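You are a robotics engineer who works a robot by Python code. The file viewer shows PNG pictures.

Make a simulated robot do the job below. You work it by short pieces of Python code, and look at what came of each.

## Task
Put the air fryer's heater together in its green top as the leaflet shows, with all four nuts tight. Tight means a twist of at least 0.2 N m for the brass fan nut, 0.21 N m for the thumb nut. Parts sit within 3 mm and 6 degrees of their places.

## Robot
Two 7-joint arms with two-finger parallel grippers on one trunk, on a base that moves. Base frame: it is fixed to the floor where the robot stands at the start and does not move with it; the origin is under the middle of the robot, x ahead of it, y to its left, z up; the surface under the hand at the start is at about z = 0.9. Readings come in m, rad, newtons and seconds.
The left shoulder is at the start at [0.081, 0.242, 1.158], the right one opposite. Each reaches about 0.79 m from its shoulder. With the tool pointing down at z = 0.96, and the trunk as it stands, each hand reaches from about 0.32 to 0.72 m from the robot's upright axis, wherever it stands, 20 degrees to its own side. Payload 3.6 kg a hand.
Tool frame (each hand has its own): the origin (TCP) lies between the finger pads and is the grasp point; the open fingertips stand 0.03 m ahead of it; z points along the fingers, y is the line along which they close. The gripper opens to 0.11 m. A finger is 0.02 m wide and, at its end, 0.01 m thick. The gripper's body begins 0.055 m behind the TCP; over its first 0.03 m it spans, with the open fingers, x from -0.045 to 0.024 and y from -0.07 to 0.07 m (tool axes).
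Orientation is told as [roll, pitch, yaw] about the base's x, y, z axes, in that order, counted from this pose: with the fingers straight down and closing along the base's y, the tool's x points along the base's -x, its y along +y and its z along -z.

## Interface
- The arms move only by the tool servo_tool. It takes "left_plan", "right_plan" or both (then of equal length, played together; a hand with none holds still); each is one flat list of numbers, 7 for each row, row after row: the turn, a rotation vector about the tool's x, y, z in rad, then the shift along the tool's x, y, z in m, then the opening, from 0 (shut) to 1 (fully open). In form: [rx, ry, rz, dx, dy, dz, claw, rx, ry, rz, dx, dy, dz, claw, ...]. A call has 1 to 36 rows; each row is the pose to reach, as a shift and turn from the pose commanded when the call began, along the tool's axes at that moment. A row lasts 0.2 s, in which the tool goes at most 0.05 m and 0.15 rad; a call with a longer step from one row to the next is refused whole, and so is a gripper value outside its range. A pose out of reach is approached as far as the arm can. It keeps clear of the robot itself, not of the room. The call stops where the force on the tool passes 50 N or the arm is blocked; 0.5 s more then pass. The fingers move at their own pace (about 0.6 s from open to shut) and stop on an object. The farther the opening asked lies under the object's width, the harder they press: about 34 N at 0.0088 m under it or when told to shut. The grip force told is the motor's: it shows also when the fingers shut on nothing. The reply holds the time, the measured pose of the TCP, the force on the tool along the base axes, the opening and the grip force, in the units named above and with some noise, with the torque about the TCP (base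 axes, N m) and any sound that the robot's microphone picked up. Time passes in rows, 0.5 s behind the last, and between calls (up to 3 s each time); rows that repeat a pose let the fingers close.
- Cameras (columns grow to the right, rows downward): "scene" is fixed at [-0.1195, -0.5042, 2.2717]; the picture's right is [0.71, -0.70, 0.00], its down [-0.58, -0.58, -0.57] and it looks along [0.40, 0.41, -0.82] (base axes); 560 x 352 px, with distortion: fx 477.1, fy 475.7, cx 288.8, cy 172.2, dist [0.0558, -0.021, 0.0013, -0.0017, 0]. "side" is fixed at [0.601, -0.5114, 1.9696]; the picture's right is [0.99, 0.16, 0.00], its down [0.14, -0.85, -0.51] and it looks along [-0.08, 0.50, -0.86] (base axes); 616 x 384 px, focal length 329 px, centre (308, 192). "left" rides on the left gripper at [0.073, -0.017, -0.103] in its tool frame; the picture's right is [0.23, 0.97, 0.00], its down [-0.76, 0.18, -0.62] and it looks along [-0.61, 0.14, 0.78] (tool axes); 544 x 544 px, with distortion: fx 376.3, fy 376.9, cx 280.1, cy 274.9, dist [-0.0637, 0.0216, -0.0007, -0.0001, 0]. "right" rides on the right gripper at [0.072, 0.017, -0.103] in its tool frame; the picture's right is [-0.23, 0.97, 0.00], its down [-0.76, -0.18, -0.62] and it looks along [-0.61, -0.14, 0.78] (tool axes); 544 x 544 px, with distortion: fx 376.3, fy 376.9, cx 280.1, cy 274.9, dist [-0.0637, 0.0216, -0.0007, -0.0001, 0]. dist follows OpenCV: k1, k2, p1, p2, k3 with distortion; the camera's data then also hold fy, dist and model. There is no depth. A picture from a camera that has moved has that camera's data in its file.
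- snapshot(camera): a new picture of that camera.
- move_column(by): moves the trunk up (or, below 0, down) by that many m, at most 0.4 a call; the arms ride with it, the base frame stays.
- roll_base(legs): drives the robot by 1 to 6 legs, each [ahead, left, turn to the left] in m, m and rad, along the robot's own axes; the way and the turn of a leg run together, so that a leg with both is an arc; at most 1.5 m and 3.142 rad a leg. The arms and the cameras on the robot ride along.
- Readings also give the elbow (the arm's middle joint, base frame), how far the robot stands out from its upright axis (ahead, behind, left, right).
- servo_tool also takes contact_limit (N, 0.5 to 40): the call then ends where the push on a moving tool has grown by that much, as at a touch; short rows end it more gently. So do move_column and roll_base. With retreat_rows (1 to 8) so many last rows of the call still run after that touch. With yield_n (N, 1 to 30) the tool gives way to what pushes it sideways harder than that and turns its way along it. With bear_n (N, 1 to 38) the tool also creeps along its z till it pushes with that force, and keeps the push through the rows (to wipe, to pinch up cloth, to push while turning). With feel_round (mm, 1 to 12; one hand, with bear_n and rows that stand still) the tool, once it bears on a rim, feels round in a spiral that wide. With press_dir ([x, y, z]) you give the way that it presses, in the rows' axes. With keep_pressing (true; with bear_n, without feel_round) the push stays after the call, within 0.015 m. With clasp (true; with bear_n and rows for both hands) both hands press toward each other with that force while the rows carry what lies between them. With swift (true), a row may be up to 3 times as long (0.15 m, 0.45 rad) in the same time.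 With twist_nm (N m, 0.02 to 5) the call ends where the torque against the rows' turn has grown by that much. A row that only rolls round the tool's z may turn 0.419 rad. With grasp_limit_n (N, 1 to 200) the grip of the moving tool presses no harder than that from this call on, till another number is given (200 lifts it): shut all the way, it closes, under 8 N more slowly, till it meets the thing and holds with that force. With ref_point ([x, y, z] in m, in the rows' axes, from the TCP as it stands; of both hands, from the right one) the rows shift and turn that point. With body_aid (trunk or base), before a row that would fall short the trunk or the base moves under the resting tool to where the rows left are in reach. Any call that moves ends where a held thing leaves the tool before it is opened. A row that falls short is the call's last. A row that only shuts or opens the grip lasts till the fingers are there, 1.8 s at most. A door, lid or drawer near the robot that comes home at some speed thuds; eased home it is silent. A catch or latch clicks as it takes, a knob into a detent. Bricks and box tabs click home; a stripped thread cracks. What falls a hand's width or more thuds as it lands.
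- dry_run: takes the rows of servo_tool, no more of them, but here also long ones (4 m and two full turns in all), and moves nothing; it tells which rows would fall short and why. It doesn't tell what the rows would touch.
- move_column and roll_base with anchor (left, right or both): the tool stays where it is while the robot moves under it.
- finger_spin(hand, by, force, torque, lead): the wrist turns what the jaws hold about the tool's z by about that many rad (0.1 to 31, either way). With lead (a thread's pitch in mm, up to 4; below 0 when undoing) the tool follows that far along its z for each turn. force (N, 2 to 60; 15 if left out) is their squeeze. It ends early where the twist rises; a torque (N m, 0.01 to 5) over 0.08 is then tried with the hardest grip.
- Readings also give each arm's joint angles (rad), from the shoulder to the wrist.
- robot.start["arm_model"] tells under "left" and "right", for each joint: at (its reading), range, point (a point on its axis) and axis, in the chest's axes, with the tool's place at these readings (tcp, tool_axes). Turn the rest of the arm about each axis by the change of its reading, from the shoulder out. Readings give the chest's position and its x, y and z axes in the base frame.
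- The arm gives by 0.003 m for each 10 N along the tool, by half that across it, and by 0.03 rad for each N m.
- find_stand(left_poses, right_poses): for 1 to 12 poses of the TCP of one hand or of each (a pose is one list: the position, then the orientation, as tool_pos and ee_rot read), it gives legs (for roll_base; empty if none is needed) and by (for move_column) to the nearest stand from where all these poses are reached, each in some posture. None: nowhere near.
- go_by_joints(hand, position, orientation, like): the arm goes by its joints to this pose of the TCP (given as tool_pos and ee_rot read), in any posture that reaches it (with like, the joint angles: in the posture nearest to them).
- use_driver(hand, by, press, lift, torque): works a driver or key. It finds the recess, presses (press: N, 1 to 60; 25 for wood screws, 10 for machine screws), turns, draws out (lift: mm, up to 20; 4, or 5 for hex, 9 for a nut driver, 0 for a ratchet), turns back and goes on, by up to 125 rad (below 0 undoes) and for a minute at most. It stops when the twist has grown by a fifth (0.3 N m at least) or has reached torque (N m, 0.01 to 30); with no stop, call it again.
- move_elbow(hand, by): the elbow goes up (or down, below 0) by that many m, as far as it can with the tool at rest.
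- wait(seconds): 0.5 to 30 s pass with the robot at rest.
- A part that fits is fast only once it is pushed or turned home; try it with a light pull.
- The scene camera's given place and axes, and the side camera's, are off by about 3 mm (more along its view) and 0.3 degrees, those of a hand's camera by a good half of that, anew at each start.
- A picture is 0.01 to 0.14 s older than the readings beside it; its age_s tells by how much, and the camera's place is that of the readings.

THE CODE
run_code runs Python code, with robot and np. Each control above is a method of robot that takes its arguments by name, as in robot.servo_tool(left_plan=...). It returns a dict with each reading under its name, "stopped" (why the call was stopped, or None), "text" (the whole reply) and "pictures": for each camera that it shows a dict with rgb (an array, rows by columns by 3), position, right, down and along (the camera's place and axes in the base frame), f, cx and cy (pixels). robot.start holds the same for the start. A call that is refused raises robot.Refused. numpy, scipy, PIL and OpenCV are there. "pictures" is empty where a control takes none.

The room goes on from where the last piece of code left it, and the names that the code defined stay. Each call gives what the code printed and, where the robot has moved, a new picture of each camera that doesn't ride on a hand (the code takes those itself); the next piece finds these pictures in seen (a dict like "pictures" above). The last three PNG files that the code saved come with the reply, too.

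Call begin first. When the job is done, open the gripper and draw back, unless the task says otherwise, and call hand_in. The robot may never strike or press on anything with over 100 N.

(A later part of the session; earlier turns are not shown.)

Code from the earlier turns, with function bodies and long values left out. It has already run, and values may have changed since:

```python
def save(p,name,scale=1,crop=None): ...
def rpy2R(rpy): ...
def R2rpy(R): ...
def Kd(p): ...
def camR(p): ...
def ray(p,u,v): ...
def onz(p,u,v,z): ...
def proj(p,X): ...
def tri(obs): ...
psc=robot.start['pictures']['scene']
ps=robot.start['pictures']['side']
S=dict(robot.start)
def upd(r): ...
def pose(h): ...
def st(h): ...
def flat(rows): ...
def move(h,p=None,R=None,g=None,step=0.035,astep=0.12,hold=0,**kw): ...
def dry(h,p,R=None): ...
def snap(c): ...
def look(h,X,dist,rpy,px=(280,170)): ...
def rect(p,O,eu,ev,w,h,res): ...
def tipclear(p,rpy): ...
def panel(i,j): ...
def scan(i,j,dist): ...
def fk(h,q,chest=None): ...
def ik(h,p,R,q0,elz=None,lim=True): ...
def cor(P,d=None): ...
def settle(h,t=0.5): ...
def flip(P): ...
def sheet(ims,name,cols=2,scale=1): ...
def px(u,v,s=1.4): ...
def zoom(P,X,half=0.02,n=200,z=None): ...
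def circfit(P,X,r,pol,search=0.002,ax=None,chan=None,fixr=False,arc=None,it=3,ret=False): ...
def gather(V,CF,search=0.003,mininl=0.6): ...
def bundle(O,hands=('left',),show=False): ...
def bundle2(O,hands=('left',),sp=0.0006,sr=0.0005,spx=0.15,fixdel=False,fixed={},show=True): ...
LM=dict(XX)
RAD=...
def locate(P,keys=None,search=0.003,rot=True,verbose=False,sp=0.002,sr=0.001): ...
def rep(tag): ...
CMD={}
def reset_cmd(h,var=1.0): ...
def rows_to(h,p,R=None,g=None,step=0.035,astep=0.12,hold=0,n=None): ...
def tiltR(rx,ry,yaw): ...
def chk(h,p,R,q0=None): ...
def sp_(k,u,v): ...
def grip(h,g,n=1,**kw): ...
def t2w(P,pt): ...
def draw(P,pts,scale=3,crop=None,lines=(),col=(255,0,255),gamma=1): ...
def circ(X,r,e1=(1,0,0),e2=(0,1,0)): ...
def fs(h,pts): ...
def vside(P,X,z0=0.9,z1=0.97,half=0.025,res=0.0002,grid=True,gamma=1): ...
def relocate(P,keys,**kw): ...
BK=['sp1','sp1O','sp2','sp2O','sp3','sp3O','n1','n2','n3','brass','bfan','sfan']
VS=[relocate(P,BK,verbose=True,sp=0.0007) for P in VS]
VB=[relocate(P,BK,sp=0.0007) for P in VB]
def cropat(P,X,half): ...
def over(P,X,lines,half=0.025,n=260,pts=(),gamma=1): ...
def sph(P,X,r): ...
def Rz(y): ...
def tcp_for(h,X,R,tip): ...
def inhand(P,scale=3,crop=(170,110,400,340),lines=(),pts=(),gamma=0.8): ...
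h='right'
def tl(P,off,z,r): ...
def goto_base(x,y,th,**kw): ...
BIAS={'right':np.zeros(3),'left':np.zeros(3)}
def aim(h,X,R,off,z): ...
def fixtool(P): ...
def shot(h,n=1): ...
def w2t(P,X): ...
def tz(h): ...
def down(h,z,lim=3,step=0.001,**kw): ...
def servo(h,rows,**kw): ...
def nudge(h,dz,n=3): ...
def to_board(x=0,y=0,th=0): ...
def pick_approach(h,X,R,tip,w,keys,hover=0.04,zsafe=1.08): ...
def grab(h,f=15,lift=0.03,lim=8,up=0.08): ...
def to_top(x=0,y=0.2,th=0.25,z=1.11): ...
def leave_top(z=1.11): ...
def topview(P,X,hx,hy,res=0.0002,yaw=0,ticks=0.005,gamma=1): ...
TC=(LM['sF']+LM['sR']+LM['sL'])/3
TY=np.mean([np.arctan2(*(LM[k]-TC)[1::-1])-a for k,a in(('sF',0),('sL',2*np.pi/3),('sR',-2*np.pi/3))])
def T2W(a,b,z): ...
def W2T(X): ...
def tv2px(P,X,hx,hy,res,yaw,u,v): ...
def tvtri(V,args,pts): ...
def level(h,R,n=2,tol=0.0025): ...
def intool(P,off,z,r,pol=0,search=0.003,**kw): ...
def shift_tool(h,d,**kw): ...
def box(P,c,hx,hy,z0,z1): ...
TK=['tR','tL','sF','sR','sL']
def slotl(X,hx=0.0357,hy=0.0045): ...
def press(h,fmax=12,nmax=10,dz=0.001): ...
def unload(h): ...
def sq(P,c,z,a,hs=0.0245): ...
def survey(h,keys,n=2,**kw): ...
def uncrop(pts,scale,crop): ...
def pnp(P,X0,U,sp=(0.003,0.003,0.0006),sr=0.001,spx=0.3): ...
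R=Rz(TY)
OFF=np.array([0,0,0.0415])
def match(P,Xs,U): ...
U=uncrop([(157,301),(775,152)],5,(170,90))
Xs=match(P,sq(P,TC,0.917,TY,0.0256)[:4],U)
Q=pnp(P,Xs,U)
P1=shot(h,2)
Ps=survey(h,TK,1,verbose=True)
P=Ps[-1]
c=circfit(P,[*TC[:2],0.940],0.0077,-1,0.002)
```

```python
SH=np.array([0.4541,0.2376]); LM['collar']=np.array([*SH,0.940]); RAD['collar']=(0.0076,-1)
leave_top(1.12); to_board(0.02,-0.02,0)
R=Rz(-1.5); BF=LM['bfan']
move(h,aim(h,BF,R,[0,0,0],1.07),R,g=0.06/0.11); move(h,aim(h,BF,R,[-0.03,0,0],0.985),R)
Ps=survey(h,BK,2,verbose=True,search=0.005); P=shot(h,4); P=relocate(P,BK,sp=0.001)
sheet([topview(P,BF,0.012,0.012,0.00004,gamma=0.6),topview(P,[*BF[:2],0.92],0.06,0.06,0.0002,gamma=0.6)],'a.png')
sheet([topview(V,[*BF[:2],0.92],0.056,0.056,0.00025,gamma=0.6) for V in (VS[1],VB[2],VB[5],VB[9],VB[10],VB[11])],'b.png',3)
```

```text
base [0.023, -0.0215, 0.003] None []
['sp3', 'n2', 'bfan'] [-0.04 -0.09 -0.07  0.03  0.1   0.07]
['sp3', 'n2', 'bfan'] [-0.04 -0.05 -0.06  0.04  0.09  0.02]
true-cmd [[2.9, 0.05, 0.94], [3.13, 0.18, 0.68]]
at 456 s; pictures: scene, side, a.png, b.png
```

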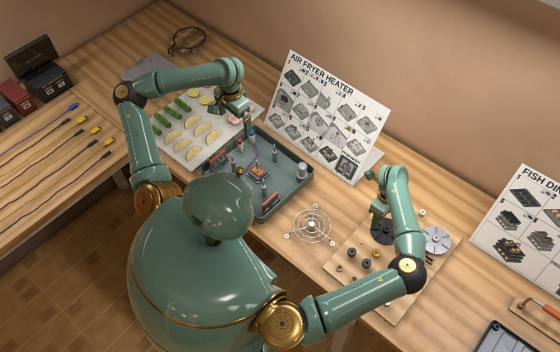

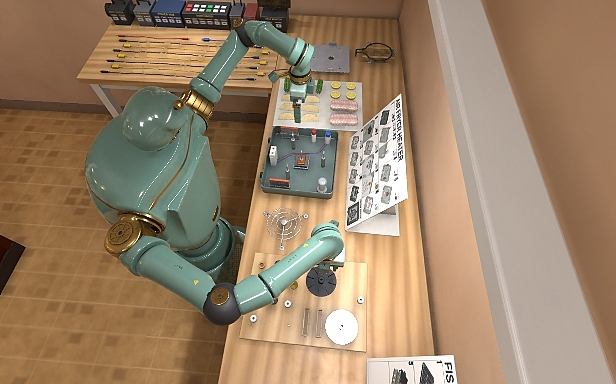

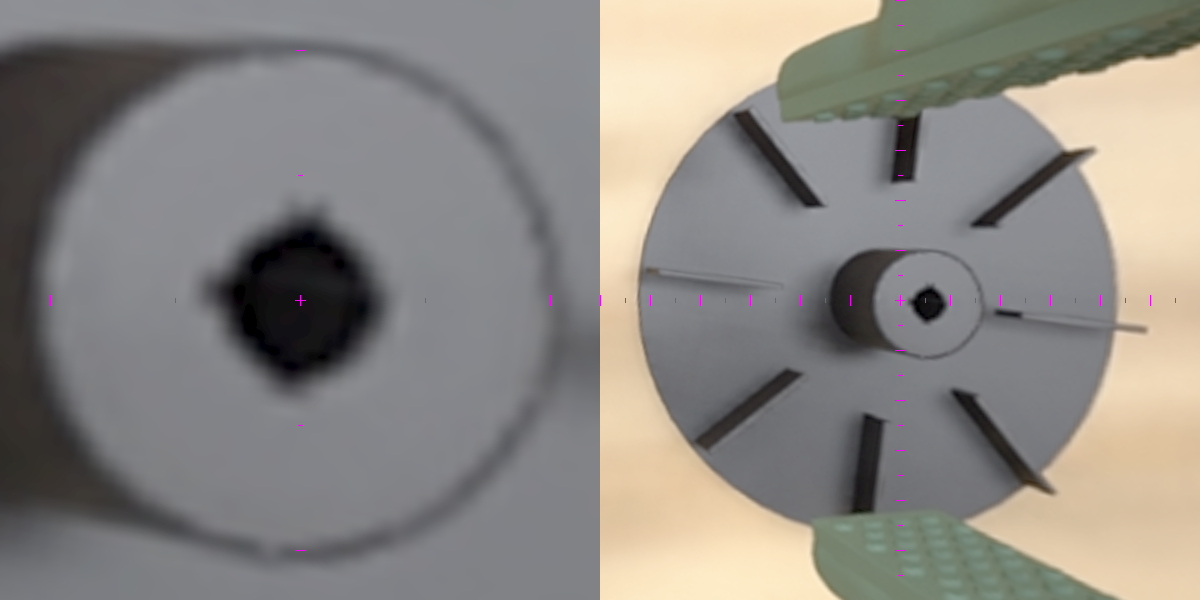

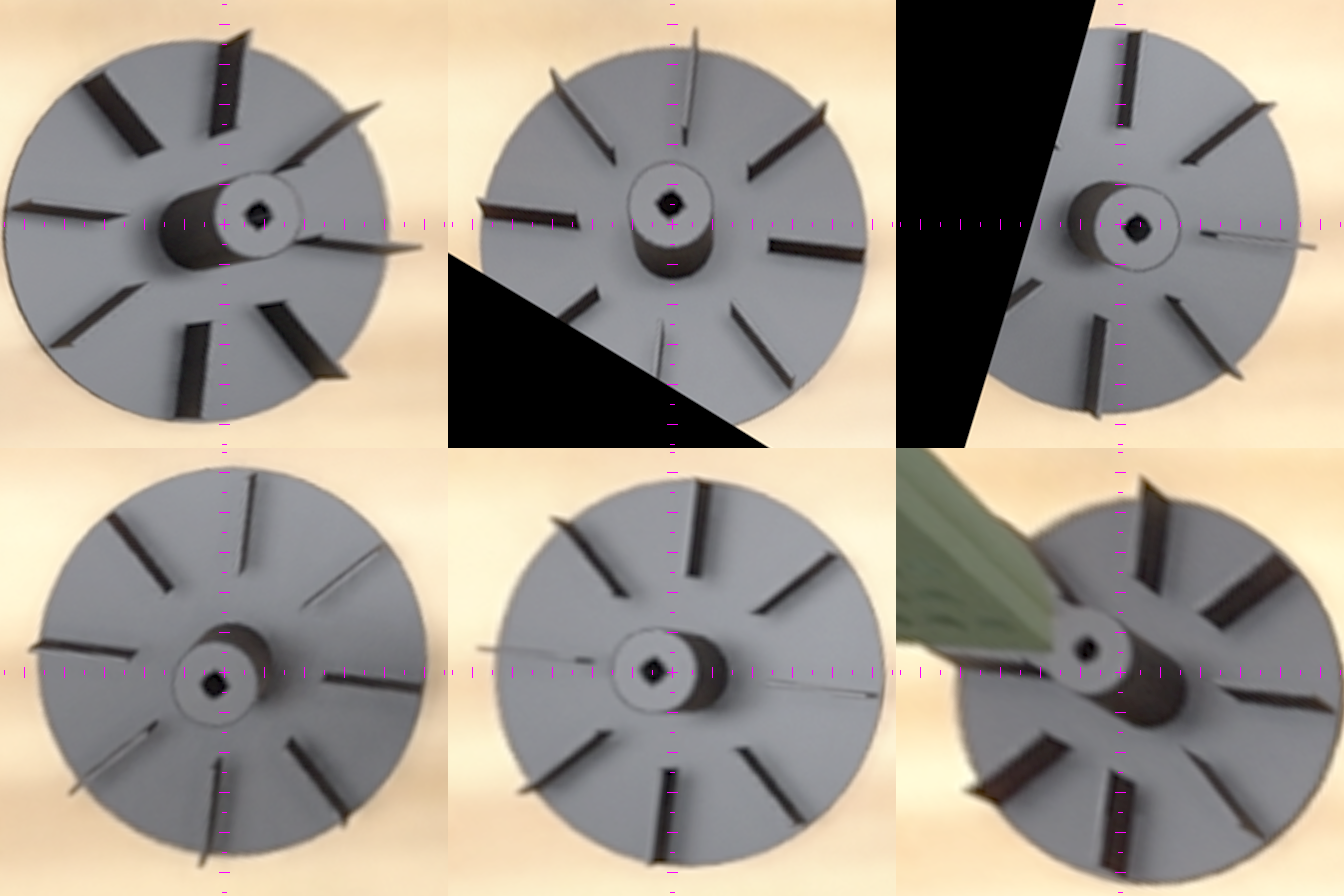

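```python
R=Rz(-1.67)
move(h,aim(h,BF,R,[0,0,0],0.975),R,g=0.027/0.11); level(h,R)
Ps=survey(h,BK,2,verbose=True)
move(h,aim(h,BF,R,[0,0,0],0.962),R,step=0.005)
P0=shot(h); c=intool(P0,(0,0),0.033,0.00315,1); print(c)
shift_tool(h,[c['t'][0],c['t'][1],0])
r=move(h,CMD[h][0]+[0,0,0.9485-0.962],R,step=0.003,contact_limit=4); st(h)
P=shot(h); c=intool(P,(0,0),0.0195,0.00315,1); print(c)
save(inhand(P,4,lines=[tl(P,(0,0),0.0195,0.0102)],gamma=0.6),'a.png')
```

```text
rpy [0.003, -0.003, -1.664]
['n2', 'brass', 'bfan'] [-0.1   0.21  0.26 -0.21 -0.1   0.01]
['n2', 'brass', 'bfan'] [-0.1   0.17  0.24 -0.18 -0.09  0.01]
true-cmd [[3.0, 0.49, 1.25], [3.25, 0.05, 1.17]]
{'X': array([ 0.5992, -0.212 ,  0.9291]), 'r': 0.0032589286219941093, 'inl': 0.8194444444444444, 'uv': array([277.9937, 205.3364]), 't': array([0.0004, 0.0001, 0.033 ])}
right p [ 0.5967 -0.2109  0.9492] rpy [ 0.    -0.004 -1.664] F [0.3, 0.4, -0.6] M [-0.02, 0.05, 0.0] w 0.0264 gf 0.0 stop None
{'X': array([ 0.6007, -0.2119,  0.9313]), 'r': 0.0032771674296923478, 'inl': 0.8472222222222222, 'uv': array([277.5814, 224.9666]), 't': array([-0.0007, -0.0003,  0.0195])}
at 461 s; pictures: scene, side, a.png
```

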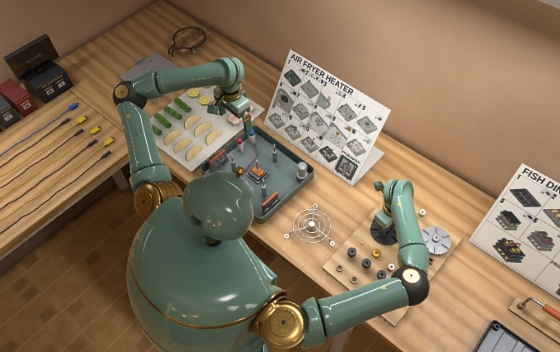

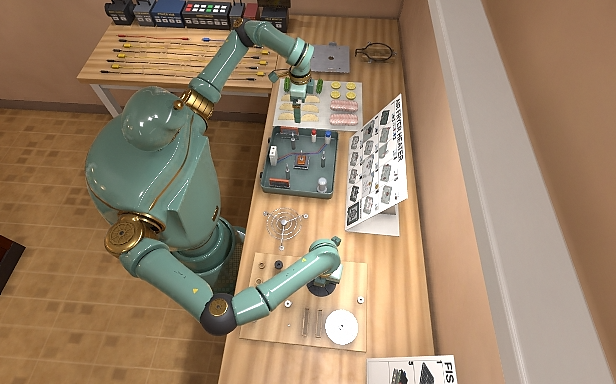

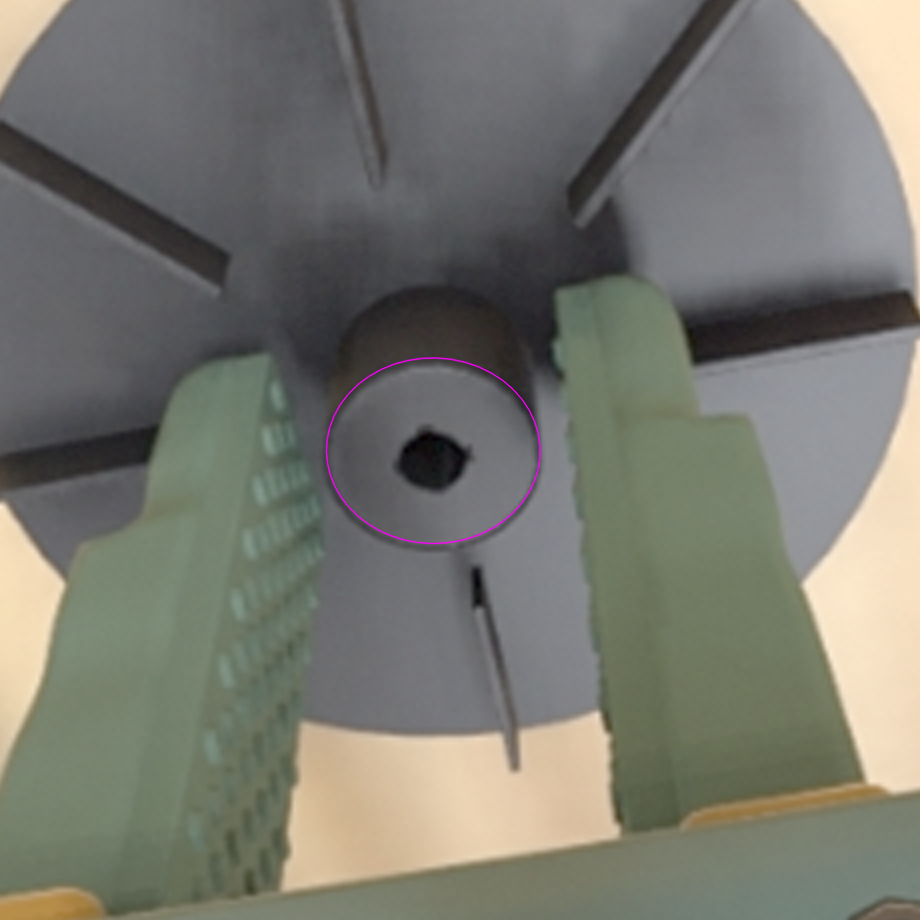

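```python
def multifit(V,X,r,pol,search=0.002,mininl=0.5,**kw):
    X=np.array(X,float)
    for it in range(2):
        ob=[];rs=[]
        for P in V:
            c=circfit(cor(P),X,r,pol,search,**kw)
            if c and c['inl']>mininl: ob.append((cor(P),*c['uv'])); rs.append(c['r'])
        X,e=tri(ob); r=np.median(rs)
    print(X,'r',np.round(np.array(rs)*1000,2),e); return X,r
bD,bDr=multifit([VS[1],VB[2],VB[3],VB[9],VB[10],VB[11]],[*BF[:2],0.9125],0.048,1)
Pg,Ph=grab(h,25,lift=0.025,up=0.1)
def held(P,zh,rh,polh,zd=None,rd=None,pold=0,arc=None):
    c=intool(P,(0,0),zh,rh,polh,0.002); print('hole',c['t']*1000,c['r']*1000,c['inl']); out=[c]
    if zd:
        d=intool(P,(0,0),zd,rd,pold,0.003,arc=arc); print('disc',d['t']*1000,d['r']*1000,d['inl'],'z by size',((zd+0.103)*rd/d['r']-0.103)*1000); out.append(d)
    return out
held(Pg,0.0195,0.00315,1,0.0195+0.929-bD[2],bDr,1); o=held(Ph,0.0195,0.00315,1,0.0195+0.929-bD[2],bDr,1)
save(inhand(Ph,3,crop=(100,30,450,340),lines=[tl(Ph,o[1]['t'],o[1]['t'][2],o[1]['r']),tl(Ph,o[0]['t'],0.0195,0.0102)],gamma=0.6),'a.png')
```

```text
[ 0.5987 -0.2122  0.9117] r [50.36 50.26 50.08 50.18 50.14 50.35] [0.1, 0.12, 0.07, 0.07, 0.1, 0.1]
right p [ 0.5963 -0.2109  0.9491] rpy [ 0.002 -0.005 -1.663] F [-0.7, -0.4, -0.1] M [-0.03, 0.0, 0.0] w 0.0199 gf 20.1 stop None
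right p [ 0.5964 -0.2125  0.9733] rpy [ 0.002 -0.005 -1.663] F [0.7, -0.1, -0.5] M [0.06, 0.01, 0.01] w 0.0199 gf 20.3 stop None
hole [-0.6673 -0.1072 19.5   ] 3.286974530265587 0.8333333333333334
disc [-0.6653 -0.1983 36.7904] 50.35931524179457 0.75 z by size 36.41102904417511
hole [-0.6716 -0.0971 19.5   ] 3.297835430685839 0.8194444444444444
disc [-0.6744 -0.2128 36.7904] 50.334862684864135 0.7083333333333334 z by size 36.47875459149162
at 465 s; pictures: scene, side, a.png
```

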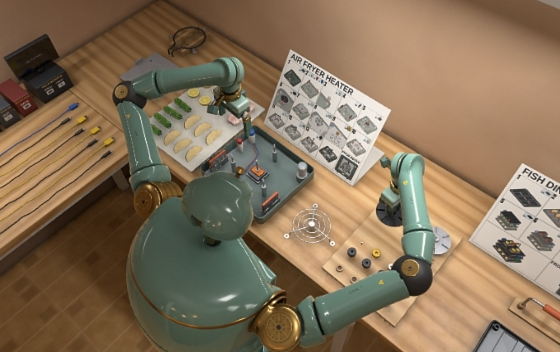

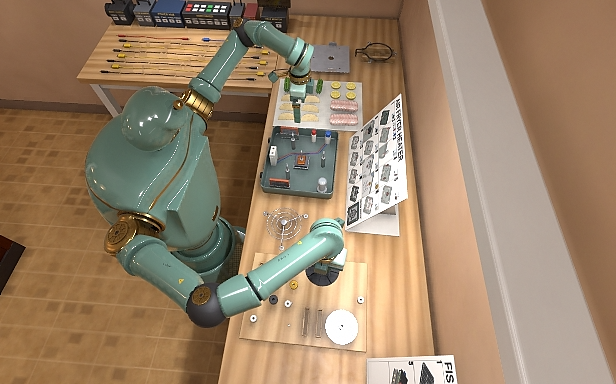

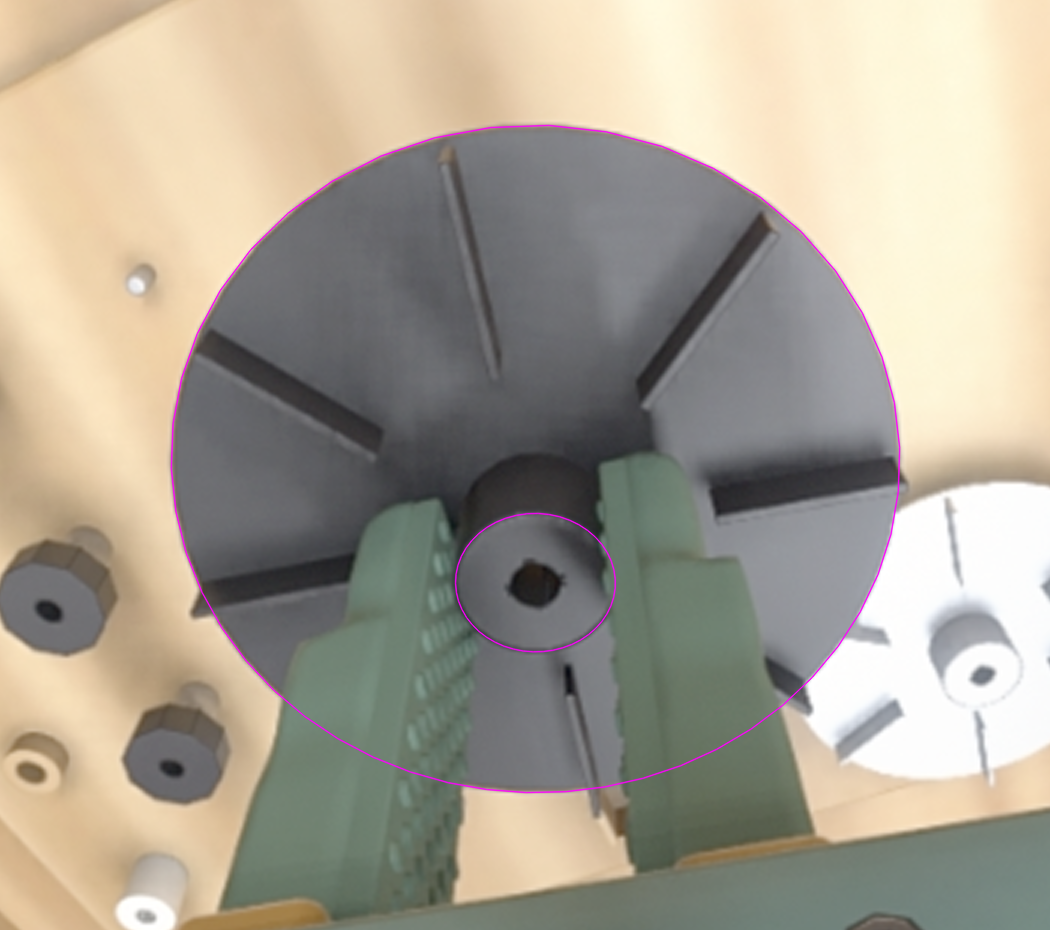

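```python
to_top(0,0.2,0.3,z=1.12)
R=Rz(TY); OFF=np.array([-0.00055,-0.00015,0.0372])
move(h,aim(h,SH,R,OFF,1.11),R); move(h,aim(h,SH,R,OFF,1.05),R,step=0.015); level(h,R); st(h)
Ps=survey(h,TK,1,verbose=True,search=0.005)
def fine(h,X,OFF,z,keys,n=3,tol=0.00025,**kw):
    """bring the held point over X at TCP height z, closing the loop on pictures"""
    for k in range(n+1):
        P=relocate(shot(h),keys,sp=np.array([0.003,0.003,0.0006]),**kw)
        if 'off' not in P: return P
        BIAS[h]=P['tool'][0]-CMD[h][0]; CMD[h][2]=0
        e=np.array([X[0],X[1],0])-t2w(P,OFF); e[2]=z-P['tool'][0][2]
        print('err mm',np.round(e*1000,2))
        if (np.linalg.norm(e[:2])<tol and abs(e[2])<0.001) or k==n: break
        move(h,CMD[h][0]+e,step=0.005); CMD[h][2]=0
    return P
P=fine(h,SH,OFF,1.037,TK,verbose=True)
save(draw(P,[],2,(0,0,544,350),[circ(LM[k],RAD[k][0]) for k in TK],gamma=0.7),'a.png')
```

```text
base [-0.0013, 0.2004, 0.299] None []
rpy [0.005, 0.003, 0.037]
right p [0.4534 0.2376 1.0507] rpy [0.005 0.003 0.037] F [-0.5, 0.2, -0.6] M [-0.01, 0.02, 0.02] w 0.0199 gf 20.8 stop None
['sR', 'sL'] [ 0.08  0.04 -0.07 -0.06]
true-cmd [[-1.1, -1.0, -1.12]]
['sR', 'sL'] [ 0.02  0.06 -0.02 -0.06]
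err mm [  1.83   1.03 -11.93]
['sR', 'sL'] [ 0.01  0.04 -0.01 -0.04]
err mm [-0.16 -0.89 -0.01]
['sR', 'sL'] [ 0.04  0.1  -0.03 -0.1 ]
err mm [-0.22  0.47  0.22]
['sR', 'sL'] [ 0.03  0.11 -0.03 -0.1 ]
err mm [-0.05  0.42 -0.01]
at 476 s; pictures: scene, side, a.png
```

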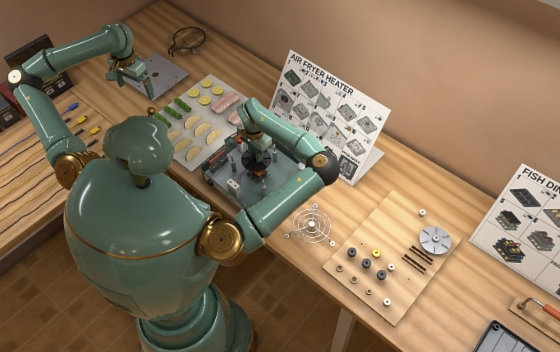

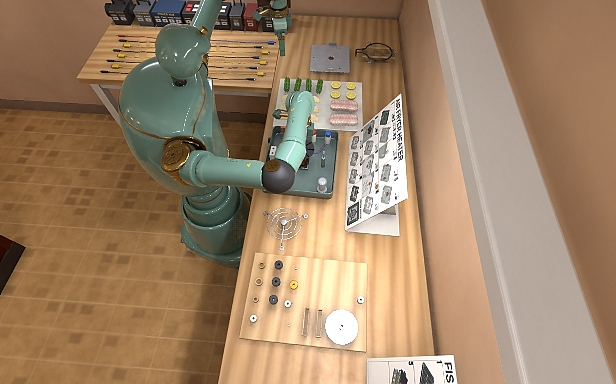

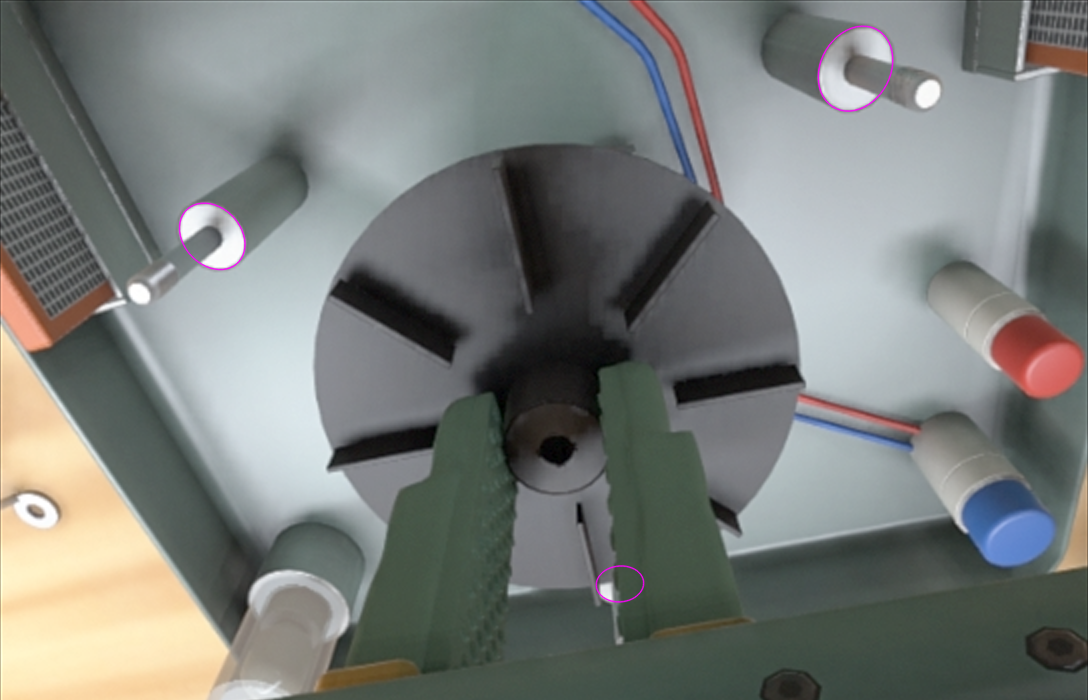

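```python
CMD[h][2]=0
p=CMD[h][0]+[0,0.0002,-0.014]
r=move(h,p,step=0.0007,contact_limit=2); st(h)
P=relocate(shot(h),TK,sp=np.array([0.003,0.003,0.001]),verbose=True); print(P['tool'][0], (t2w(P,OFF)[:2]-SH)*1000)
o=held(P,0.0195,0.00315,1,0.0195+0.929-bD[2],bDr,0)
save(draw(P,[],2,(0,0,544,350),gamma=0.7),'a.png')
```

```text
STOPPED: stopped in row 12 (right hand): the force on the tool changed by as much as was asked; the commanded pose now lies on the row's line, as far along as the tool got
right p [0.4556 0.2382 1.0324] rpy [0.003 0.003 0.037] F [0.2, -1.0, 1.4] M [-0.01, 0.0, 0.02] w 0.0199 gf 20.6 stop stopped in row 12 (right hand): the force on the tool changed by as much as was asked; the commanded pose now lies on the row's line, as far along as the tool got
['sR', 'sL'] [ 0.02  0.05 -0.02 -0.05]
[0.4536 0.2383 1.0307] [-0.066   0.7385]
hole [-0.6124 -0.1078 19.5   ] 3.2528416934303936 0.7916666666666666
disc [-0.6895 -0.2355 36.7904] 50.39078236204237 0.6805555555555556 z by size 36.32397217763782
at 479 s; pictures: scene, side, a.png
```

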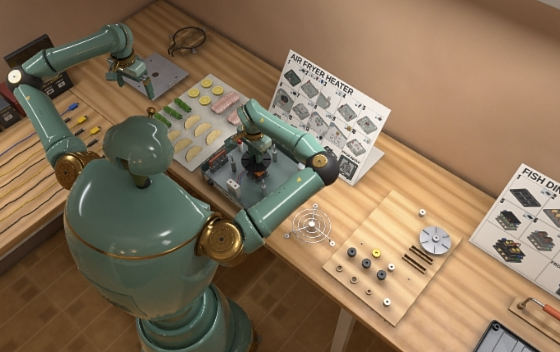

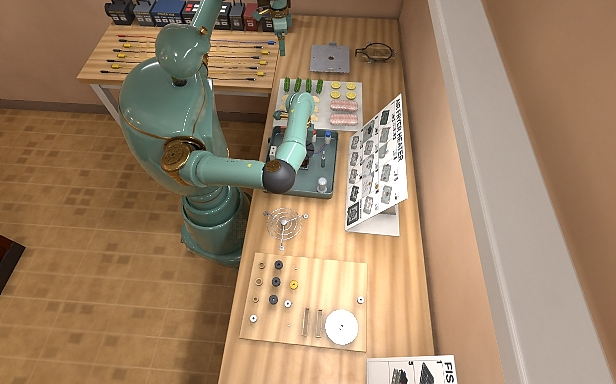

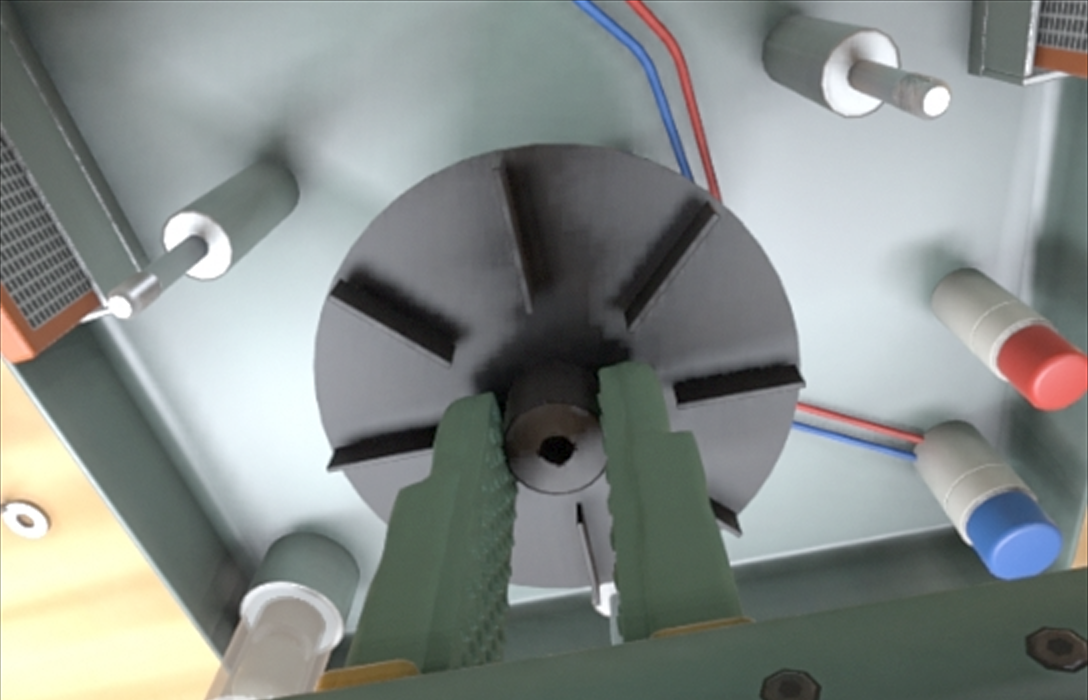

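```python
CMD[h][2]=0
move(h,CMD[h][0]+[0,-0.0008,0.0003]); CMD[h][2]=0; st(h)
r=move(h,CMD[h][0]+[0,0,-0.012],step=0.0007,contact_limit=2.5); st(h)
P=relocate(shot(h),TK,sp=np.array([0.003,0.003,0.001]),verbose=True); print(P['tool'][0], (t2w(P,OFF)[:2]-SH)*1000)
```

```text
right p [0.4555 0.2378 1.0328] rpy [0.005 0.003 0.037] F [0.9, 0.6, 0.0] M [0.0, 0.02, 0.02] w 0.0199 gf 21.0 stop None
STOPPED: stopped in row 17 (right hand): the force on the tool changed by as much as was asked; the commanded pose now lies on the row's line, as far along as the tool got
right p [0.455  0.2378 1.0217] rpy [0.005 0.002 0.037] F [1.1, -0.8, 1.3] M [-0.02, -0.05, 0.0] w 0.0199 gf 20.5 stop stopped in row 17 (right hand): the force on the tool changed by as much as was asked; the commanded pose now lies on the row's line, as far along as the tool got
['sR', 'sL'] [ 0.01  0.05 -0.01 -0.04]
[0.4536 0.2374 1.0203] [-0.0907 -0.1421]
at 484 s; pictures: scene, side
```

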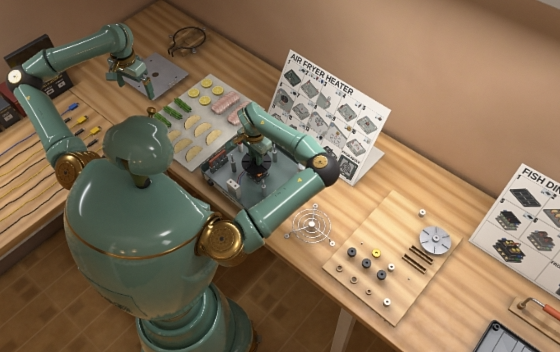

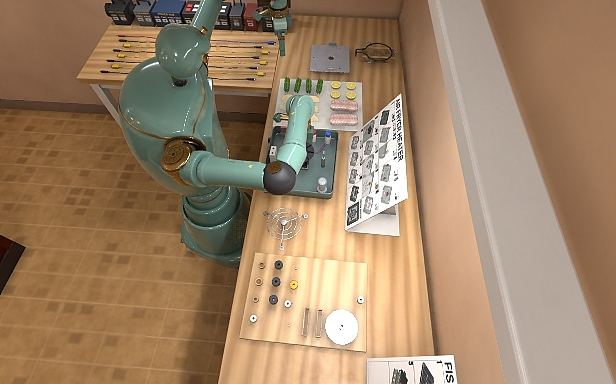

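```python
BIAS[h]=P['tool'][0]-CMD[h][0]; CMD[h][2]=0
move(h,CMD[h][0]+[0.0002,-0.0001,0]); CMD[h][2]=0
r=down(h,0.995,4.5,step=0.001)
if not r['stopped']: CMD[h][2]=0; r=down(h,0.973,4.5,step=0.001)
P=relocate(shot(h),TK,sp=np.array([0.003,0.003,0.001]),verbose=True); print(P['tool'][0], (t2w(P,OFF)[:2]-SH)*1000)
o=held(P,0.0195,0.00315,1,0.0195+0.929-bD[2],bDr,0)
save(draw(P,[],2,(0,0,544,350),gamma=0.7),'a.png')
```

```text
STOPPED: stopped in row 4 (right hand): the force on the tool changed by as much as was asked; the commanded pose now lies on the row's line, as far along as the tool got
z true 1.02 F [-0.1, 0.5, -1.0] M [-0.03, -0.03, 0.0] w 0.0199
['sR', 'sL'] [ 0.01  0.05 -0.01 -0.04]
[0.4537 0.2371 1.02  ] [ 0.0173 -0.4667]
hole [-0.6452 -0.1276 19.5   ] 3.2496417322652613 0.5
disc [-0.7018 -0.229  36.7904] 50.38592403239211 0.6527777777777778 z by size 36.337406123685675
at 485 s; pictures: scene, side, a.png
```

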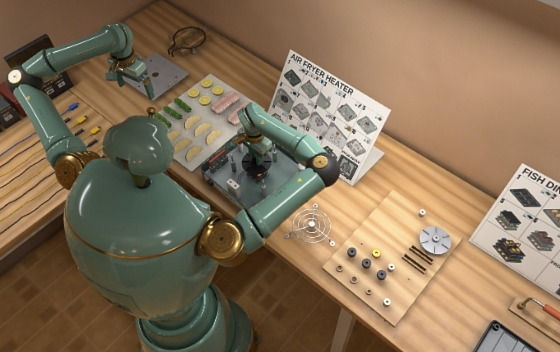

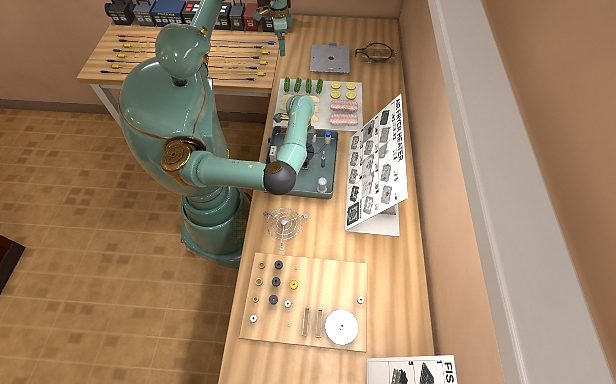

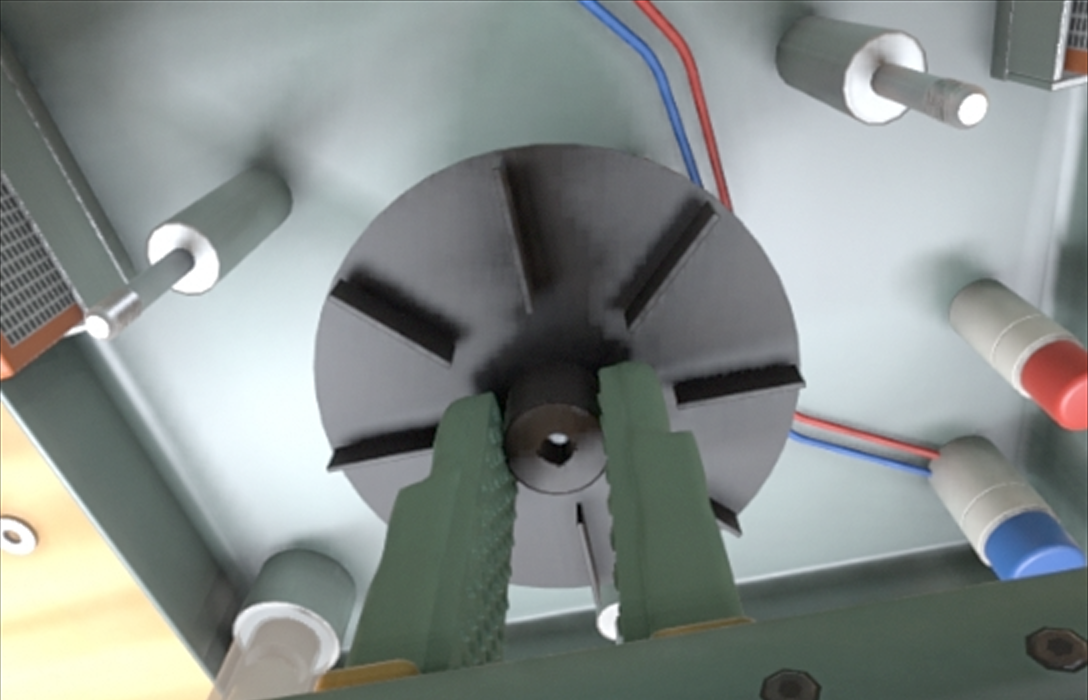

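```python
def where(h,keys,OFF,X,sz=0.001):
    P=relocate(shot(h),keys,sp=np.array([0.003,0.003,sz])); print('   tcp',P['tool'][0],'err',np.round((t2w(P,OFF)[:2]-X[:2])*1000,2),'F',S[h+'_contact_force'],'M',S[h+'_moment'],S[h+'_ee_rot']); return P
CMD[h][2]=0
move(h,CMD[h][0]+[0,0.0004,0],hold=2); CMD[h][2]=0; where(h,TK,OFF,SH)
for k in range(3):
    move(h,CMD[h][0]+[0,0,-0.0008],hold=3); CMD[h][2]=0; P=where(h,TK,OFF,SH)
```

```text
tcp [0.4536 0.2381 1.0206] err [-0.08  0.52] F [0.1, -0.1, -0.8] M [-0.02, -0.03, 0.01] [0.005, 0.003, 0.037]
   tcp [0.4536 0.2378 1.0202] err [-0.1   0.27] F [0.3, -0.3, 2.4] M [0.0, 0.0, -0.01] [0.005, 0.002, 0.037]
   tcp [0.4536 0.2378 1.0202] err [-0.11  0.25] F [0.4, 0.7, 2.8] M [0.0, -0.07, 0.05] [0.005, 0.002, 0.037]
   tcp [0.4536 0.2381 1.0177] err [-0.11  0.49] F [0.9, 0.0, -0.4] M [0.02, -0.04, 0.0] [0.003, 0.003, 0.037]
at 489 s; pictures: scene, side
```

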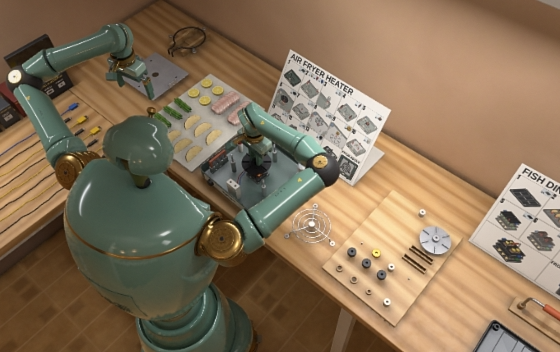

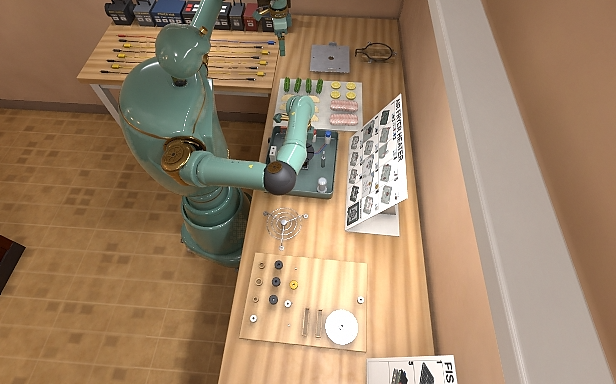

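```python
BIAS[h]=P['tool'][0]-CMD[h][0]; CMD[h][2]=0
r=down(h,0.995,4.5,step=0.001); P=where(h,TK,OFF,SH)
if not r['stopped']: CMD[h][2]=0; r=down(h,0.973,4.5,step=0.001); P=where(h,TK,OFF,SH)
o=held(P,0.0195,0.00315,1,0.0195+0.929-bD[2],bDr,0)
save(draw(P,[],2,(0,0,544,350),gamma=0.7),'a.png')
```

```text
z true 0.9958 F [0.3, -0.1, -0.9] M [0.02, -0.01, 0.01] w 0.0199
   tcp [0.4537 0.2381 0.9952] err [0.   0.52] F [0.3, -0.1, -0.9] M [0.02, -0.01, 0.01] [0.003, 0.003, 0.037]
STOPPED: stopped in row 23 (right hand): the force on the tool changed by as much as was asked; the commanded pose now lies on the row's line, as far along as the tool got
z true 0.9755 F [0.5, 0.2, 0.6] M [-0.01, -0.01, 0.0] w 0.0199
   tcp [0.4539 0.2379 0.976 ] err [0.19 0.37] F [0.5, 0.2, 0.6] M [-0.01, -0.01, 0.0] [0.005, 0.003, 0.037]
hole [ 1.2709  1.2458 19.5   ] 3.5630288726967376 0.3055555555555556
disc [-0.7449 -0.2215 36.7904] 50.39071213479857 0.6111111111111112 z by size 36.32416634712156
at 499 s; pictures: scene, side, a.png
```

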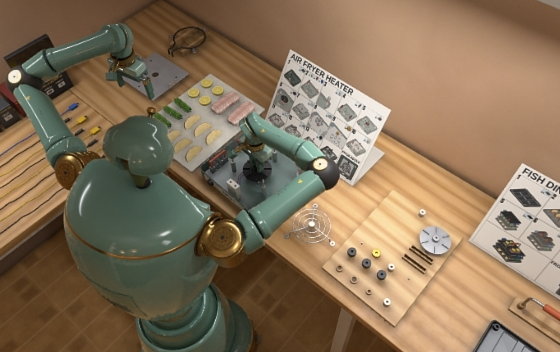

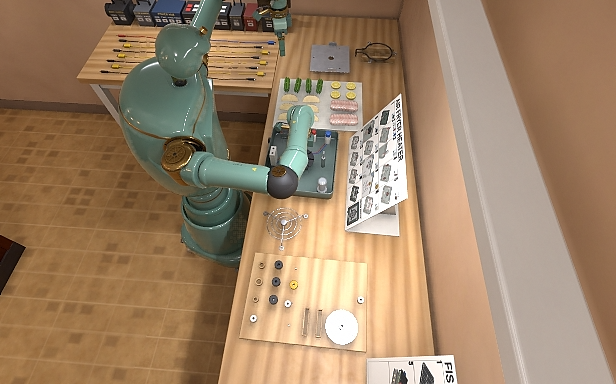

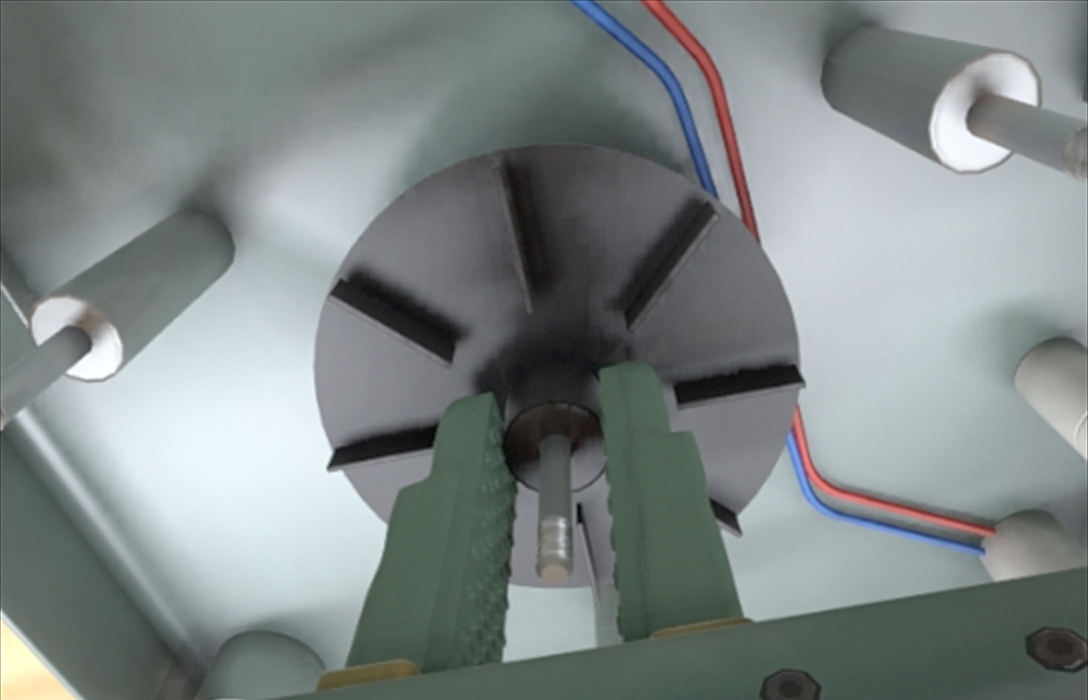

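```python
CMD[h][2]=0; press(h,6); unload(h)
grip(h,0.026/0.11,2); move(h,CMD[h][0]+[0,0,0.09],step=0.012); reset_cmd(h,0.5)
Pa=relocate(shot(h,2),TK,verbose=True,sp=0.001)
c=circfit(Pa,[*SH,0.9395],0.0502,0,0.003); print(c)
move(h,[0.42,0.05,1.13],Rz(-0.8))
for n,a,b in (('t2 near corner',(144,149),(273,90)),('plate c',(154,73),(331,58)),('heater',(187,39),(378,51))): print(n,tri([(psc,*a),(ps,*b)]))
save(psc,'a.png',5,(0,0,260,200)); save(seen['side'],'b.png',4,(60,0,420,160))
print(S['chest position'],S['trunk travel left (down, up)'],S['stands out'])
```

```text
press 1.0 z 0.9755 F [-0.5, -1.1, 1.2] M [-0.03, -0.03, 0.0]
press 2.0 z 0.9755 F [0.1, 0.9, 4.5] M [-0.01, -0.02, 0.01]
press 3.0 z 0.9755 F [0.6, 1.1, 5.7] M [-0.02, -0.05, 0.02]
press 4.0 z 0.9754 F [-0.6, 0.5, 7.9] M [-0.02, -0.05, -0.01]
unloaded [0.2, -0.6, -0.6] 0.976
['sF', 'sR', 'sL'] [-0.04 -0.11 -0.05  0.09  0.05 -0.  ]
{'X': array([0.4542, 0.2374, 0.9395]), 'r': 0.05021662275970725, 'inl': 0.7777777777777778, 'uv': array([276.8351, 134.3883])}
t2 near corner (array([0.2542, 0.6134, 0.9093]), [6.15, 6.15])
plate c (array([0.4933, 0.8714, 0.9291]), [5.68, 5.68])
heater (array([0.714 , 0.9448, 0.9341]), [0.13, 0.13])
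[0.0574, 0.22, 1.1714] [-0.286, 0.478] [0.472, 0.31, 0.581, 0.578]
at 509 s; pictures: scene, side, a.png, b.png
```

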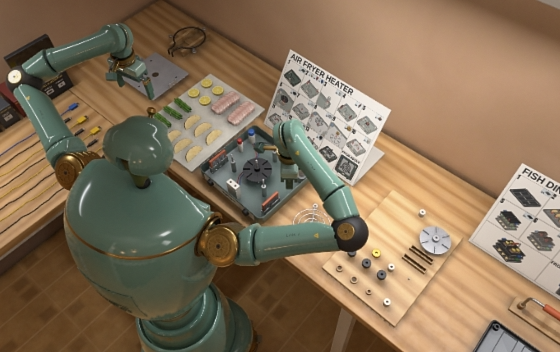

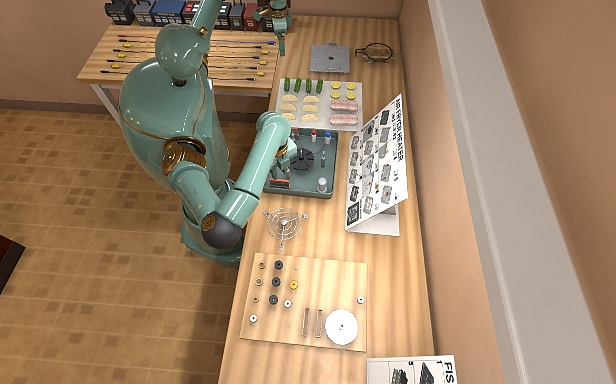

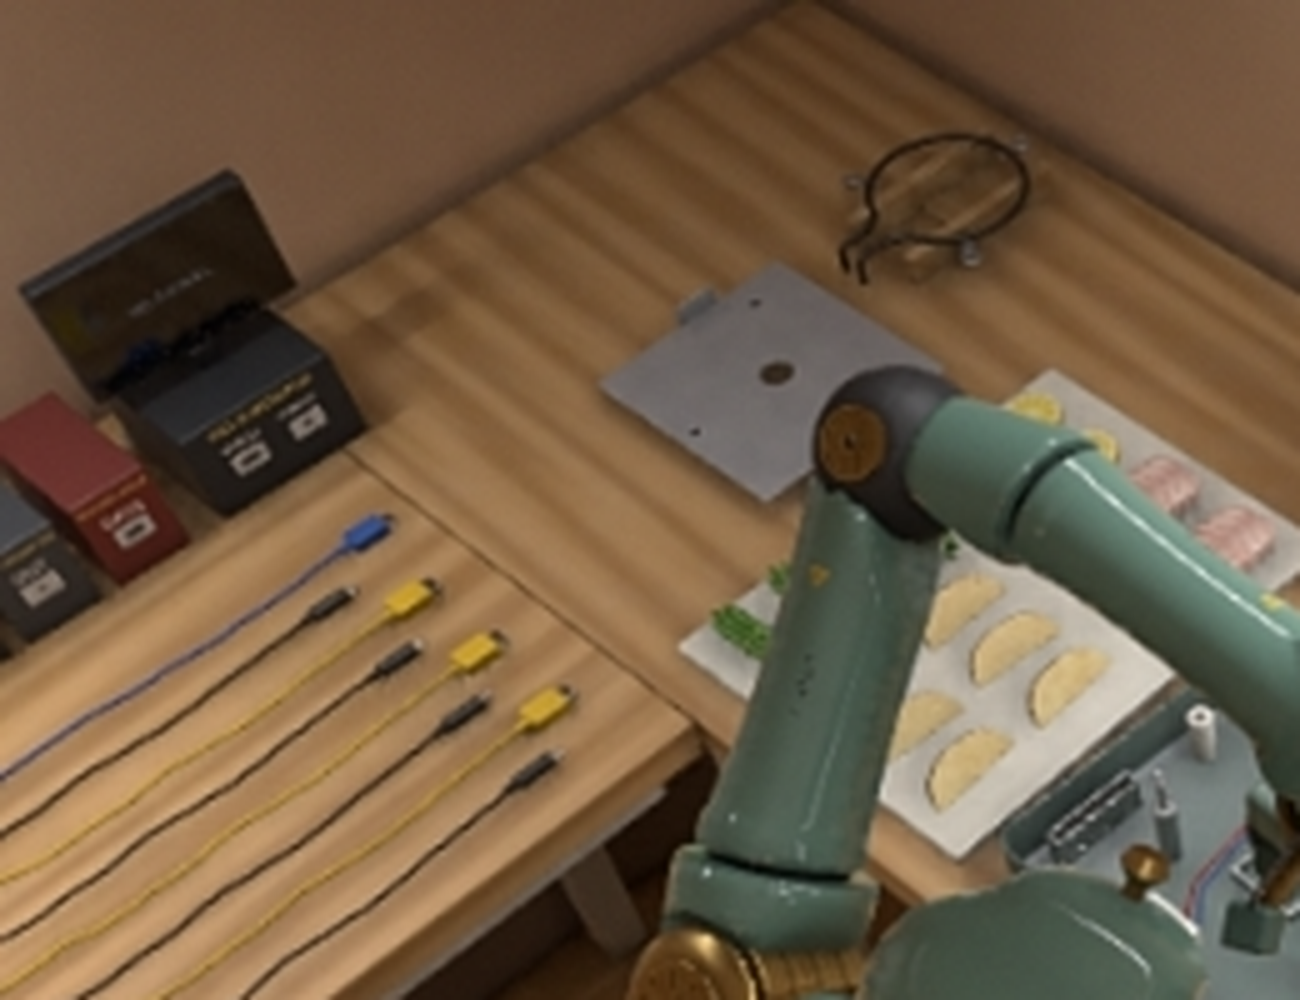

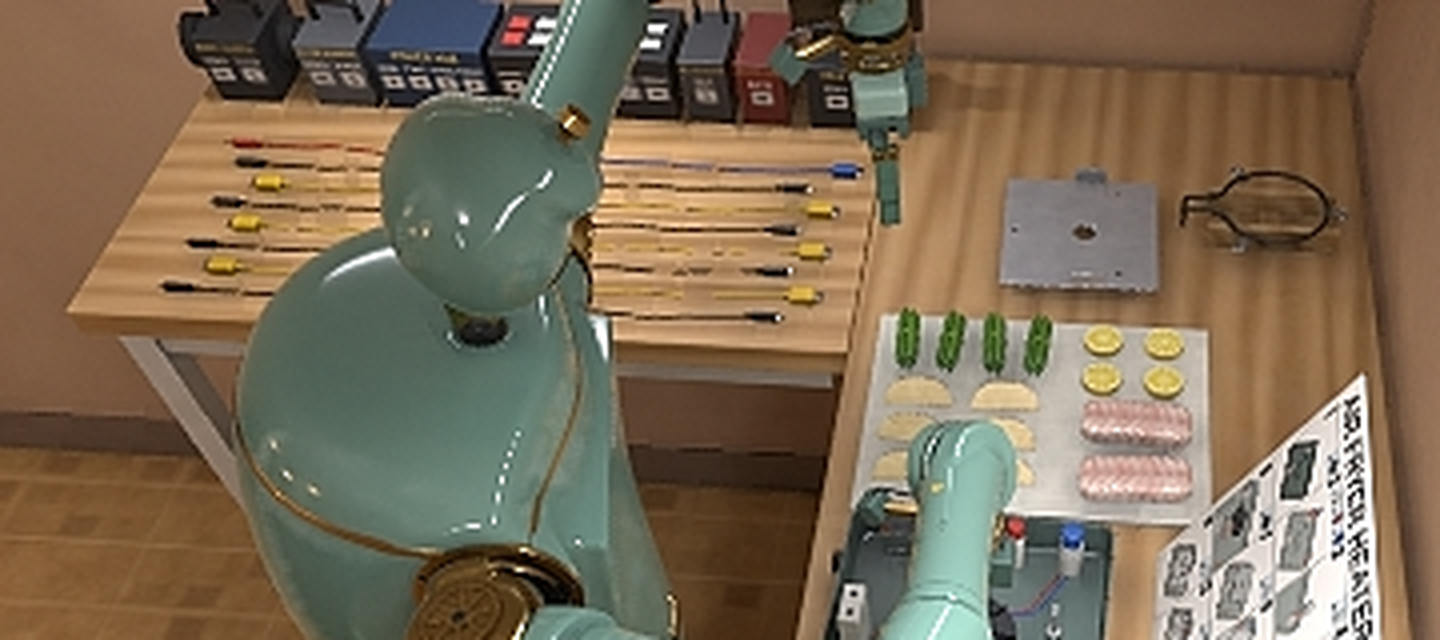

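```python
def fs(h,pts):
    r=robot.find_stand(**{h+'_poses':[list(map(float,p))+list(map(float,o)) for p,o in pts]}); return r['text'].replace('\n','; ')
print('plate',fs('left',[([0.497,0.775,0.95],[0,0,0.05]),([0.497,0.775,1.1],[0,0,0.05])]))
print('neck',fs('left',[([0.635,0.94,0.96],[0,0,0.05]),([0.635,0.94,1.05],[0,0,0.05])]))
print('neck tilt',fs('left',[([0.625,0.94,0.96],[0,-0.4,0.05]),([0.625,0.94,1.05],[0,-0.4,0.05])]))
print('ring',fs('left',[([0.70,0.885,0.96],[0,0,0.05]),([0.70,0.885,1.05],[0,0,0.05])]))
h='left'; reset_cmd(h)
move(h,[0.40,0.62,1.14],Rz(0.3)); st(h); print(S['left_elbow'],S['stands out'])
goto_base(0.02,0.30,0.45); st(h); print(S['left_elbow'],S['right_elbow'],S['right_tool_pos'])
```

```text
plate legs: [[0.075, 0.0, 0.0], [0.0, 0.0, -0.262]]; by: 0.0
neck legs: [[0.225, 0.15, 0.0], [0.0, 0.0, -0.524]]; by: 0.1
neck tilt legs: [[0.15, 0.225, 0.0], [0.0, 0.0, -0.262]]; by: 0.0
ring legs: [[0.225, 0.15, 0.0], [0.0, 0.0, -0.524]]; by: 0.1
left p [0.3994 0.6193 1.1398] rpy [0.    0.003 0.297] F [0.5, -0.4, -0.1] M [-0.04, 0.02, 0.0] w 0.1098 gf 0.1 stop None
[0.1277, 0.7173, 1.288] [0.555, 0.31, 0.529, 0.577]
base [0.0218, 0.2997, 0.452] None []
left p [0.3532 0.7756 1.1399] rpy [-0.004 -0.001  0.451] F [0.7, -0.7, -0.2] M [0.06, 0.01, 0.0] w 0.1098 gf 0.0 stop None
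[0.0715, 0.8316, 1.2886] [0.4326, -0.0688, 1.2599] [0.4607, 0.2137, 1.1326]
at 513 s; pictures: scene, side
```

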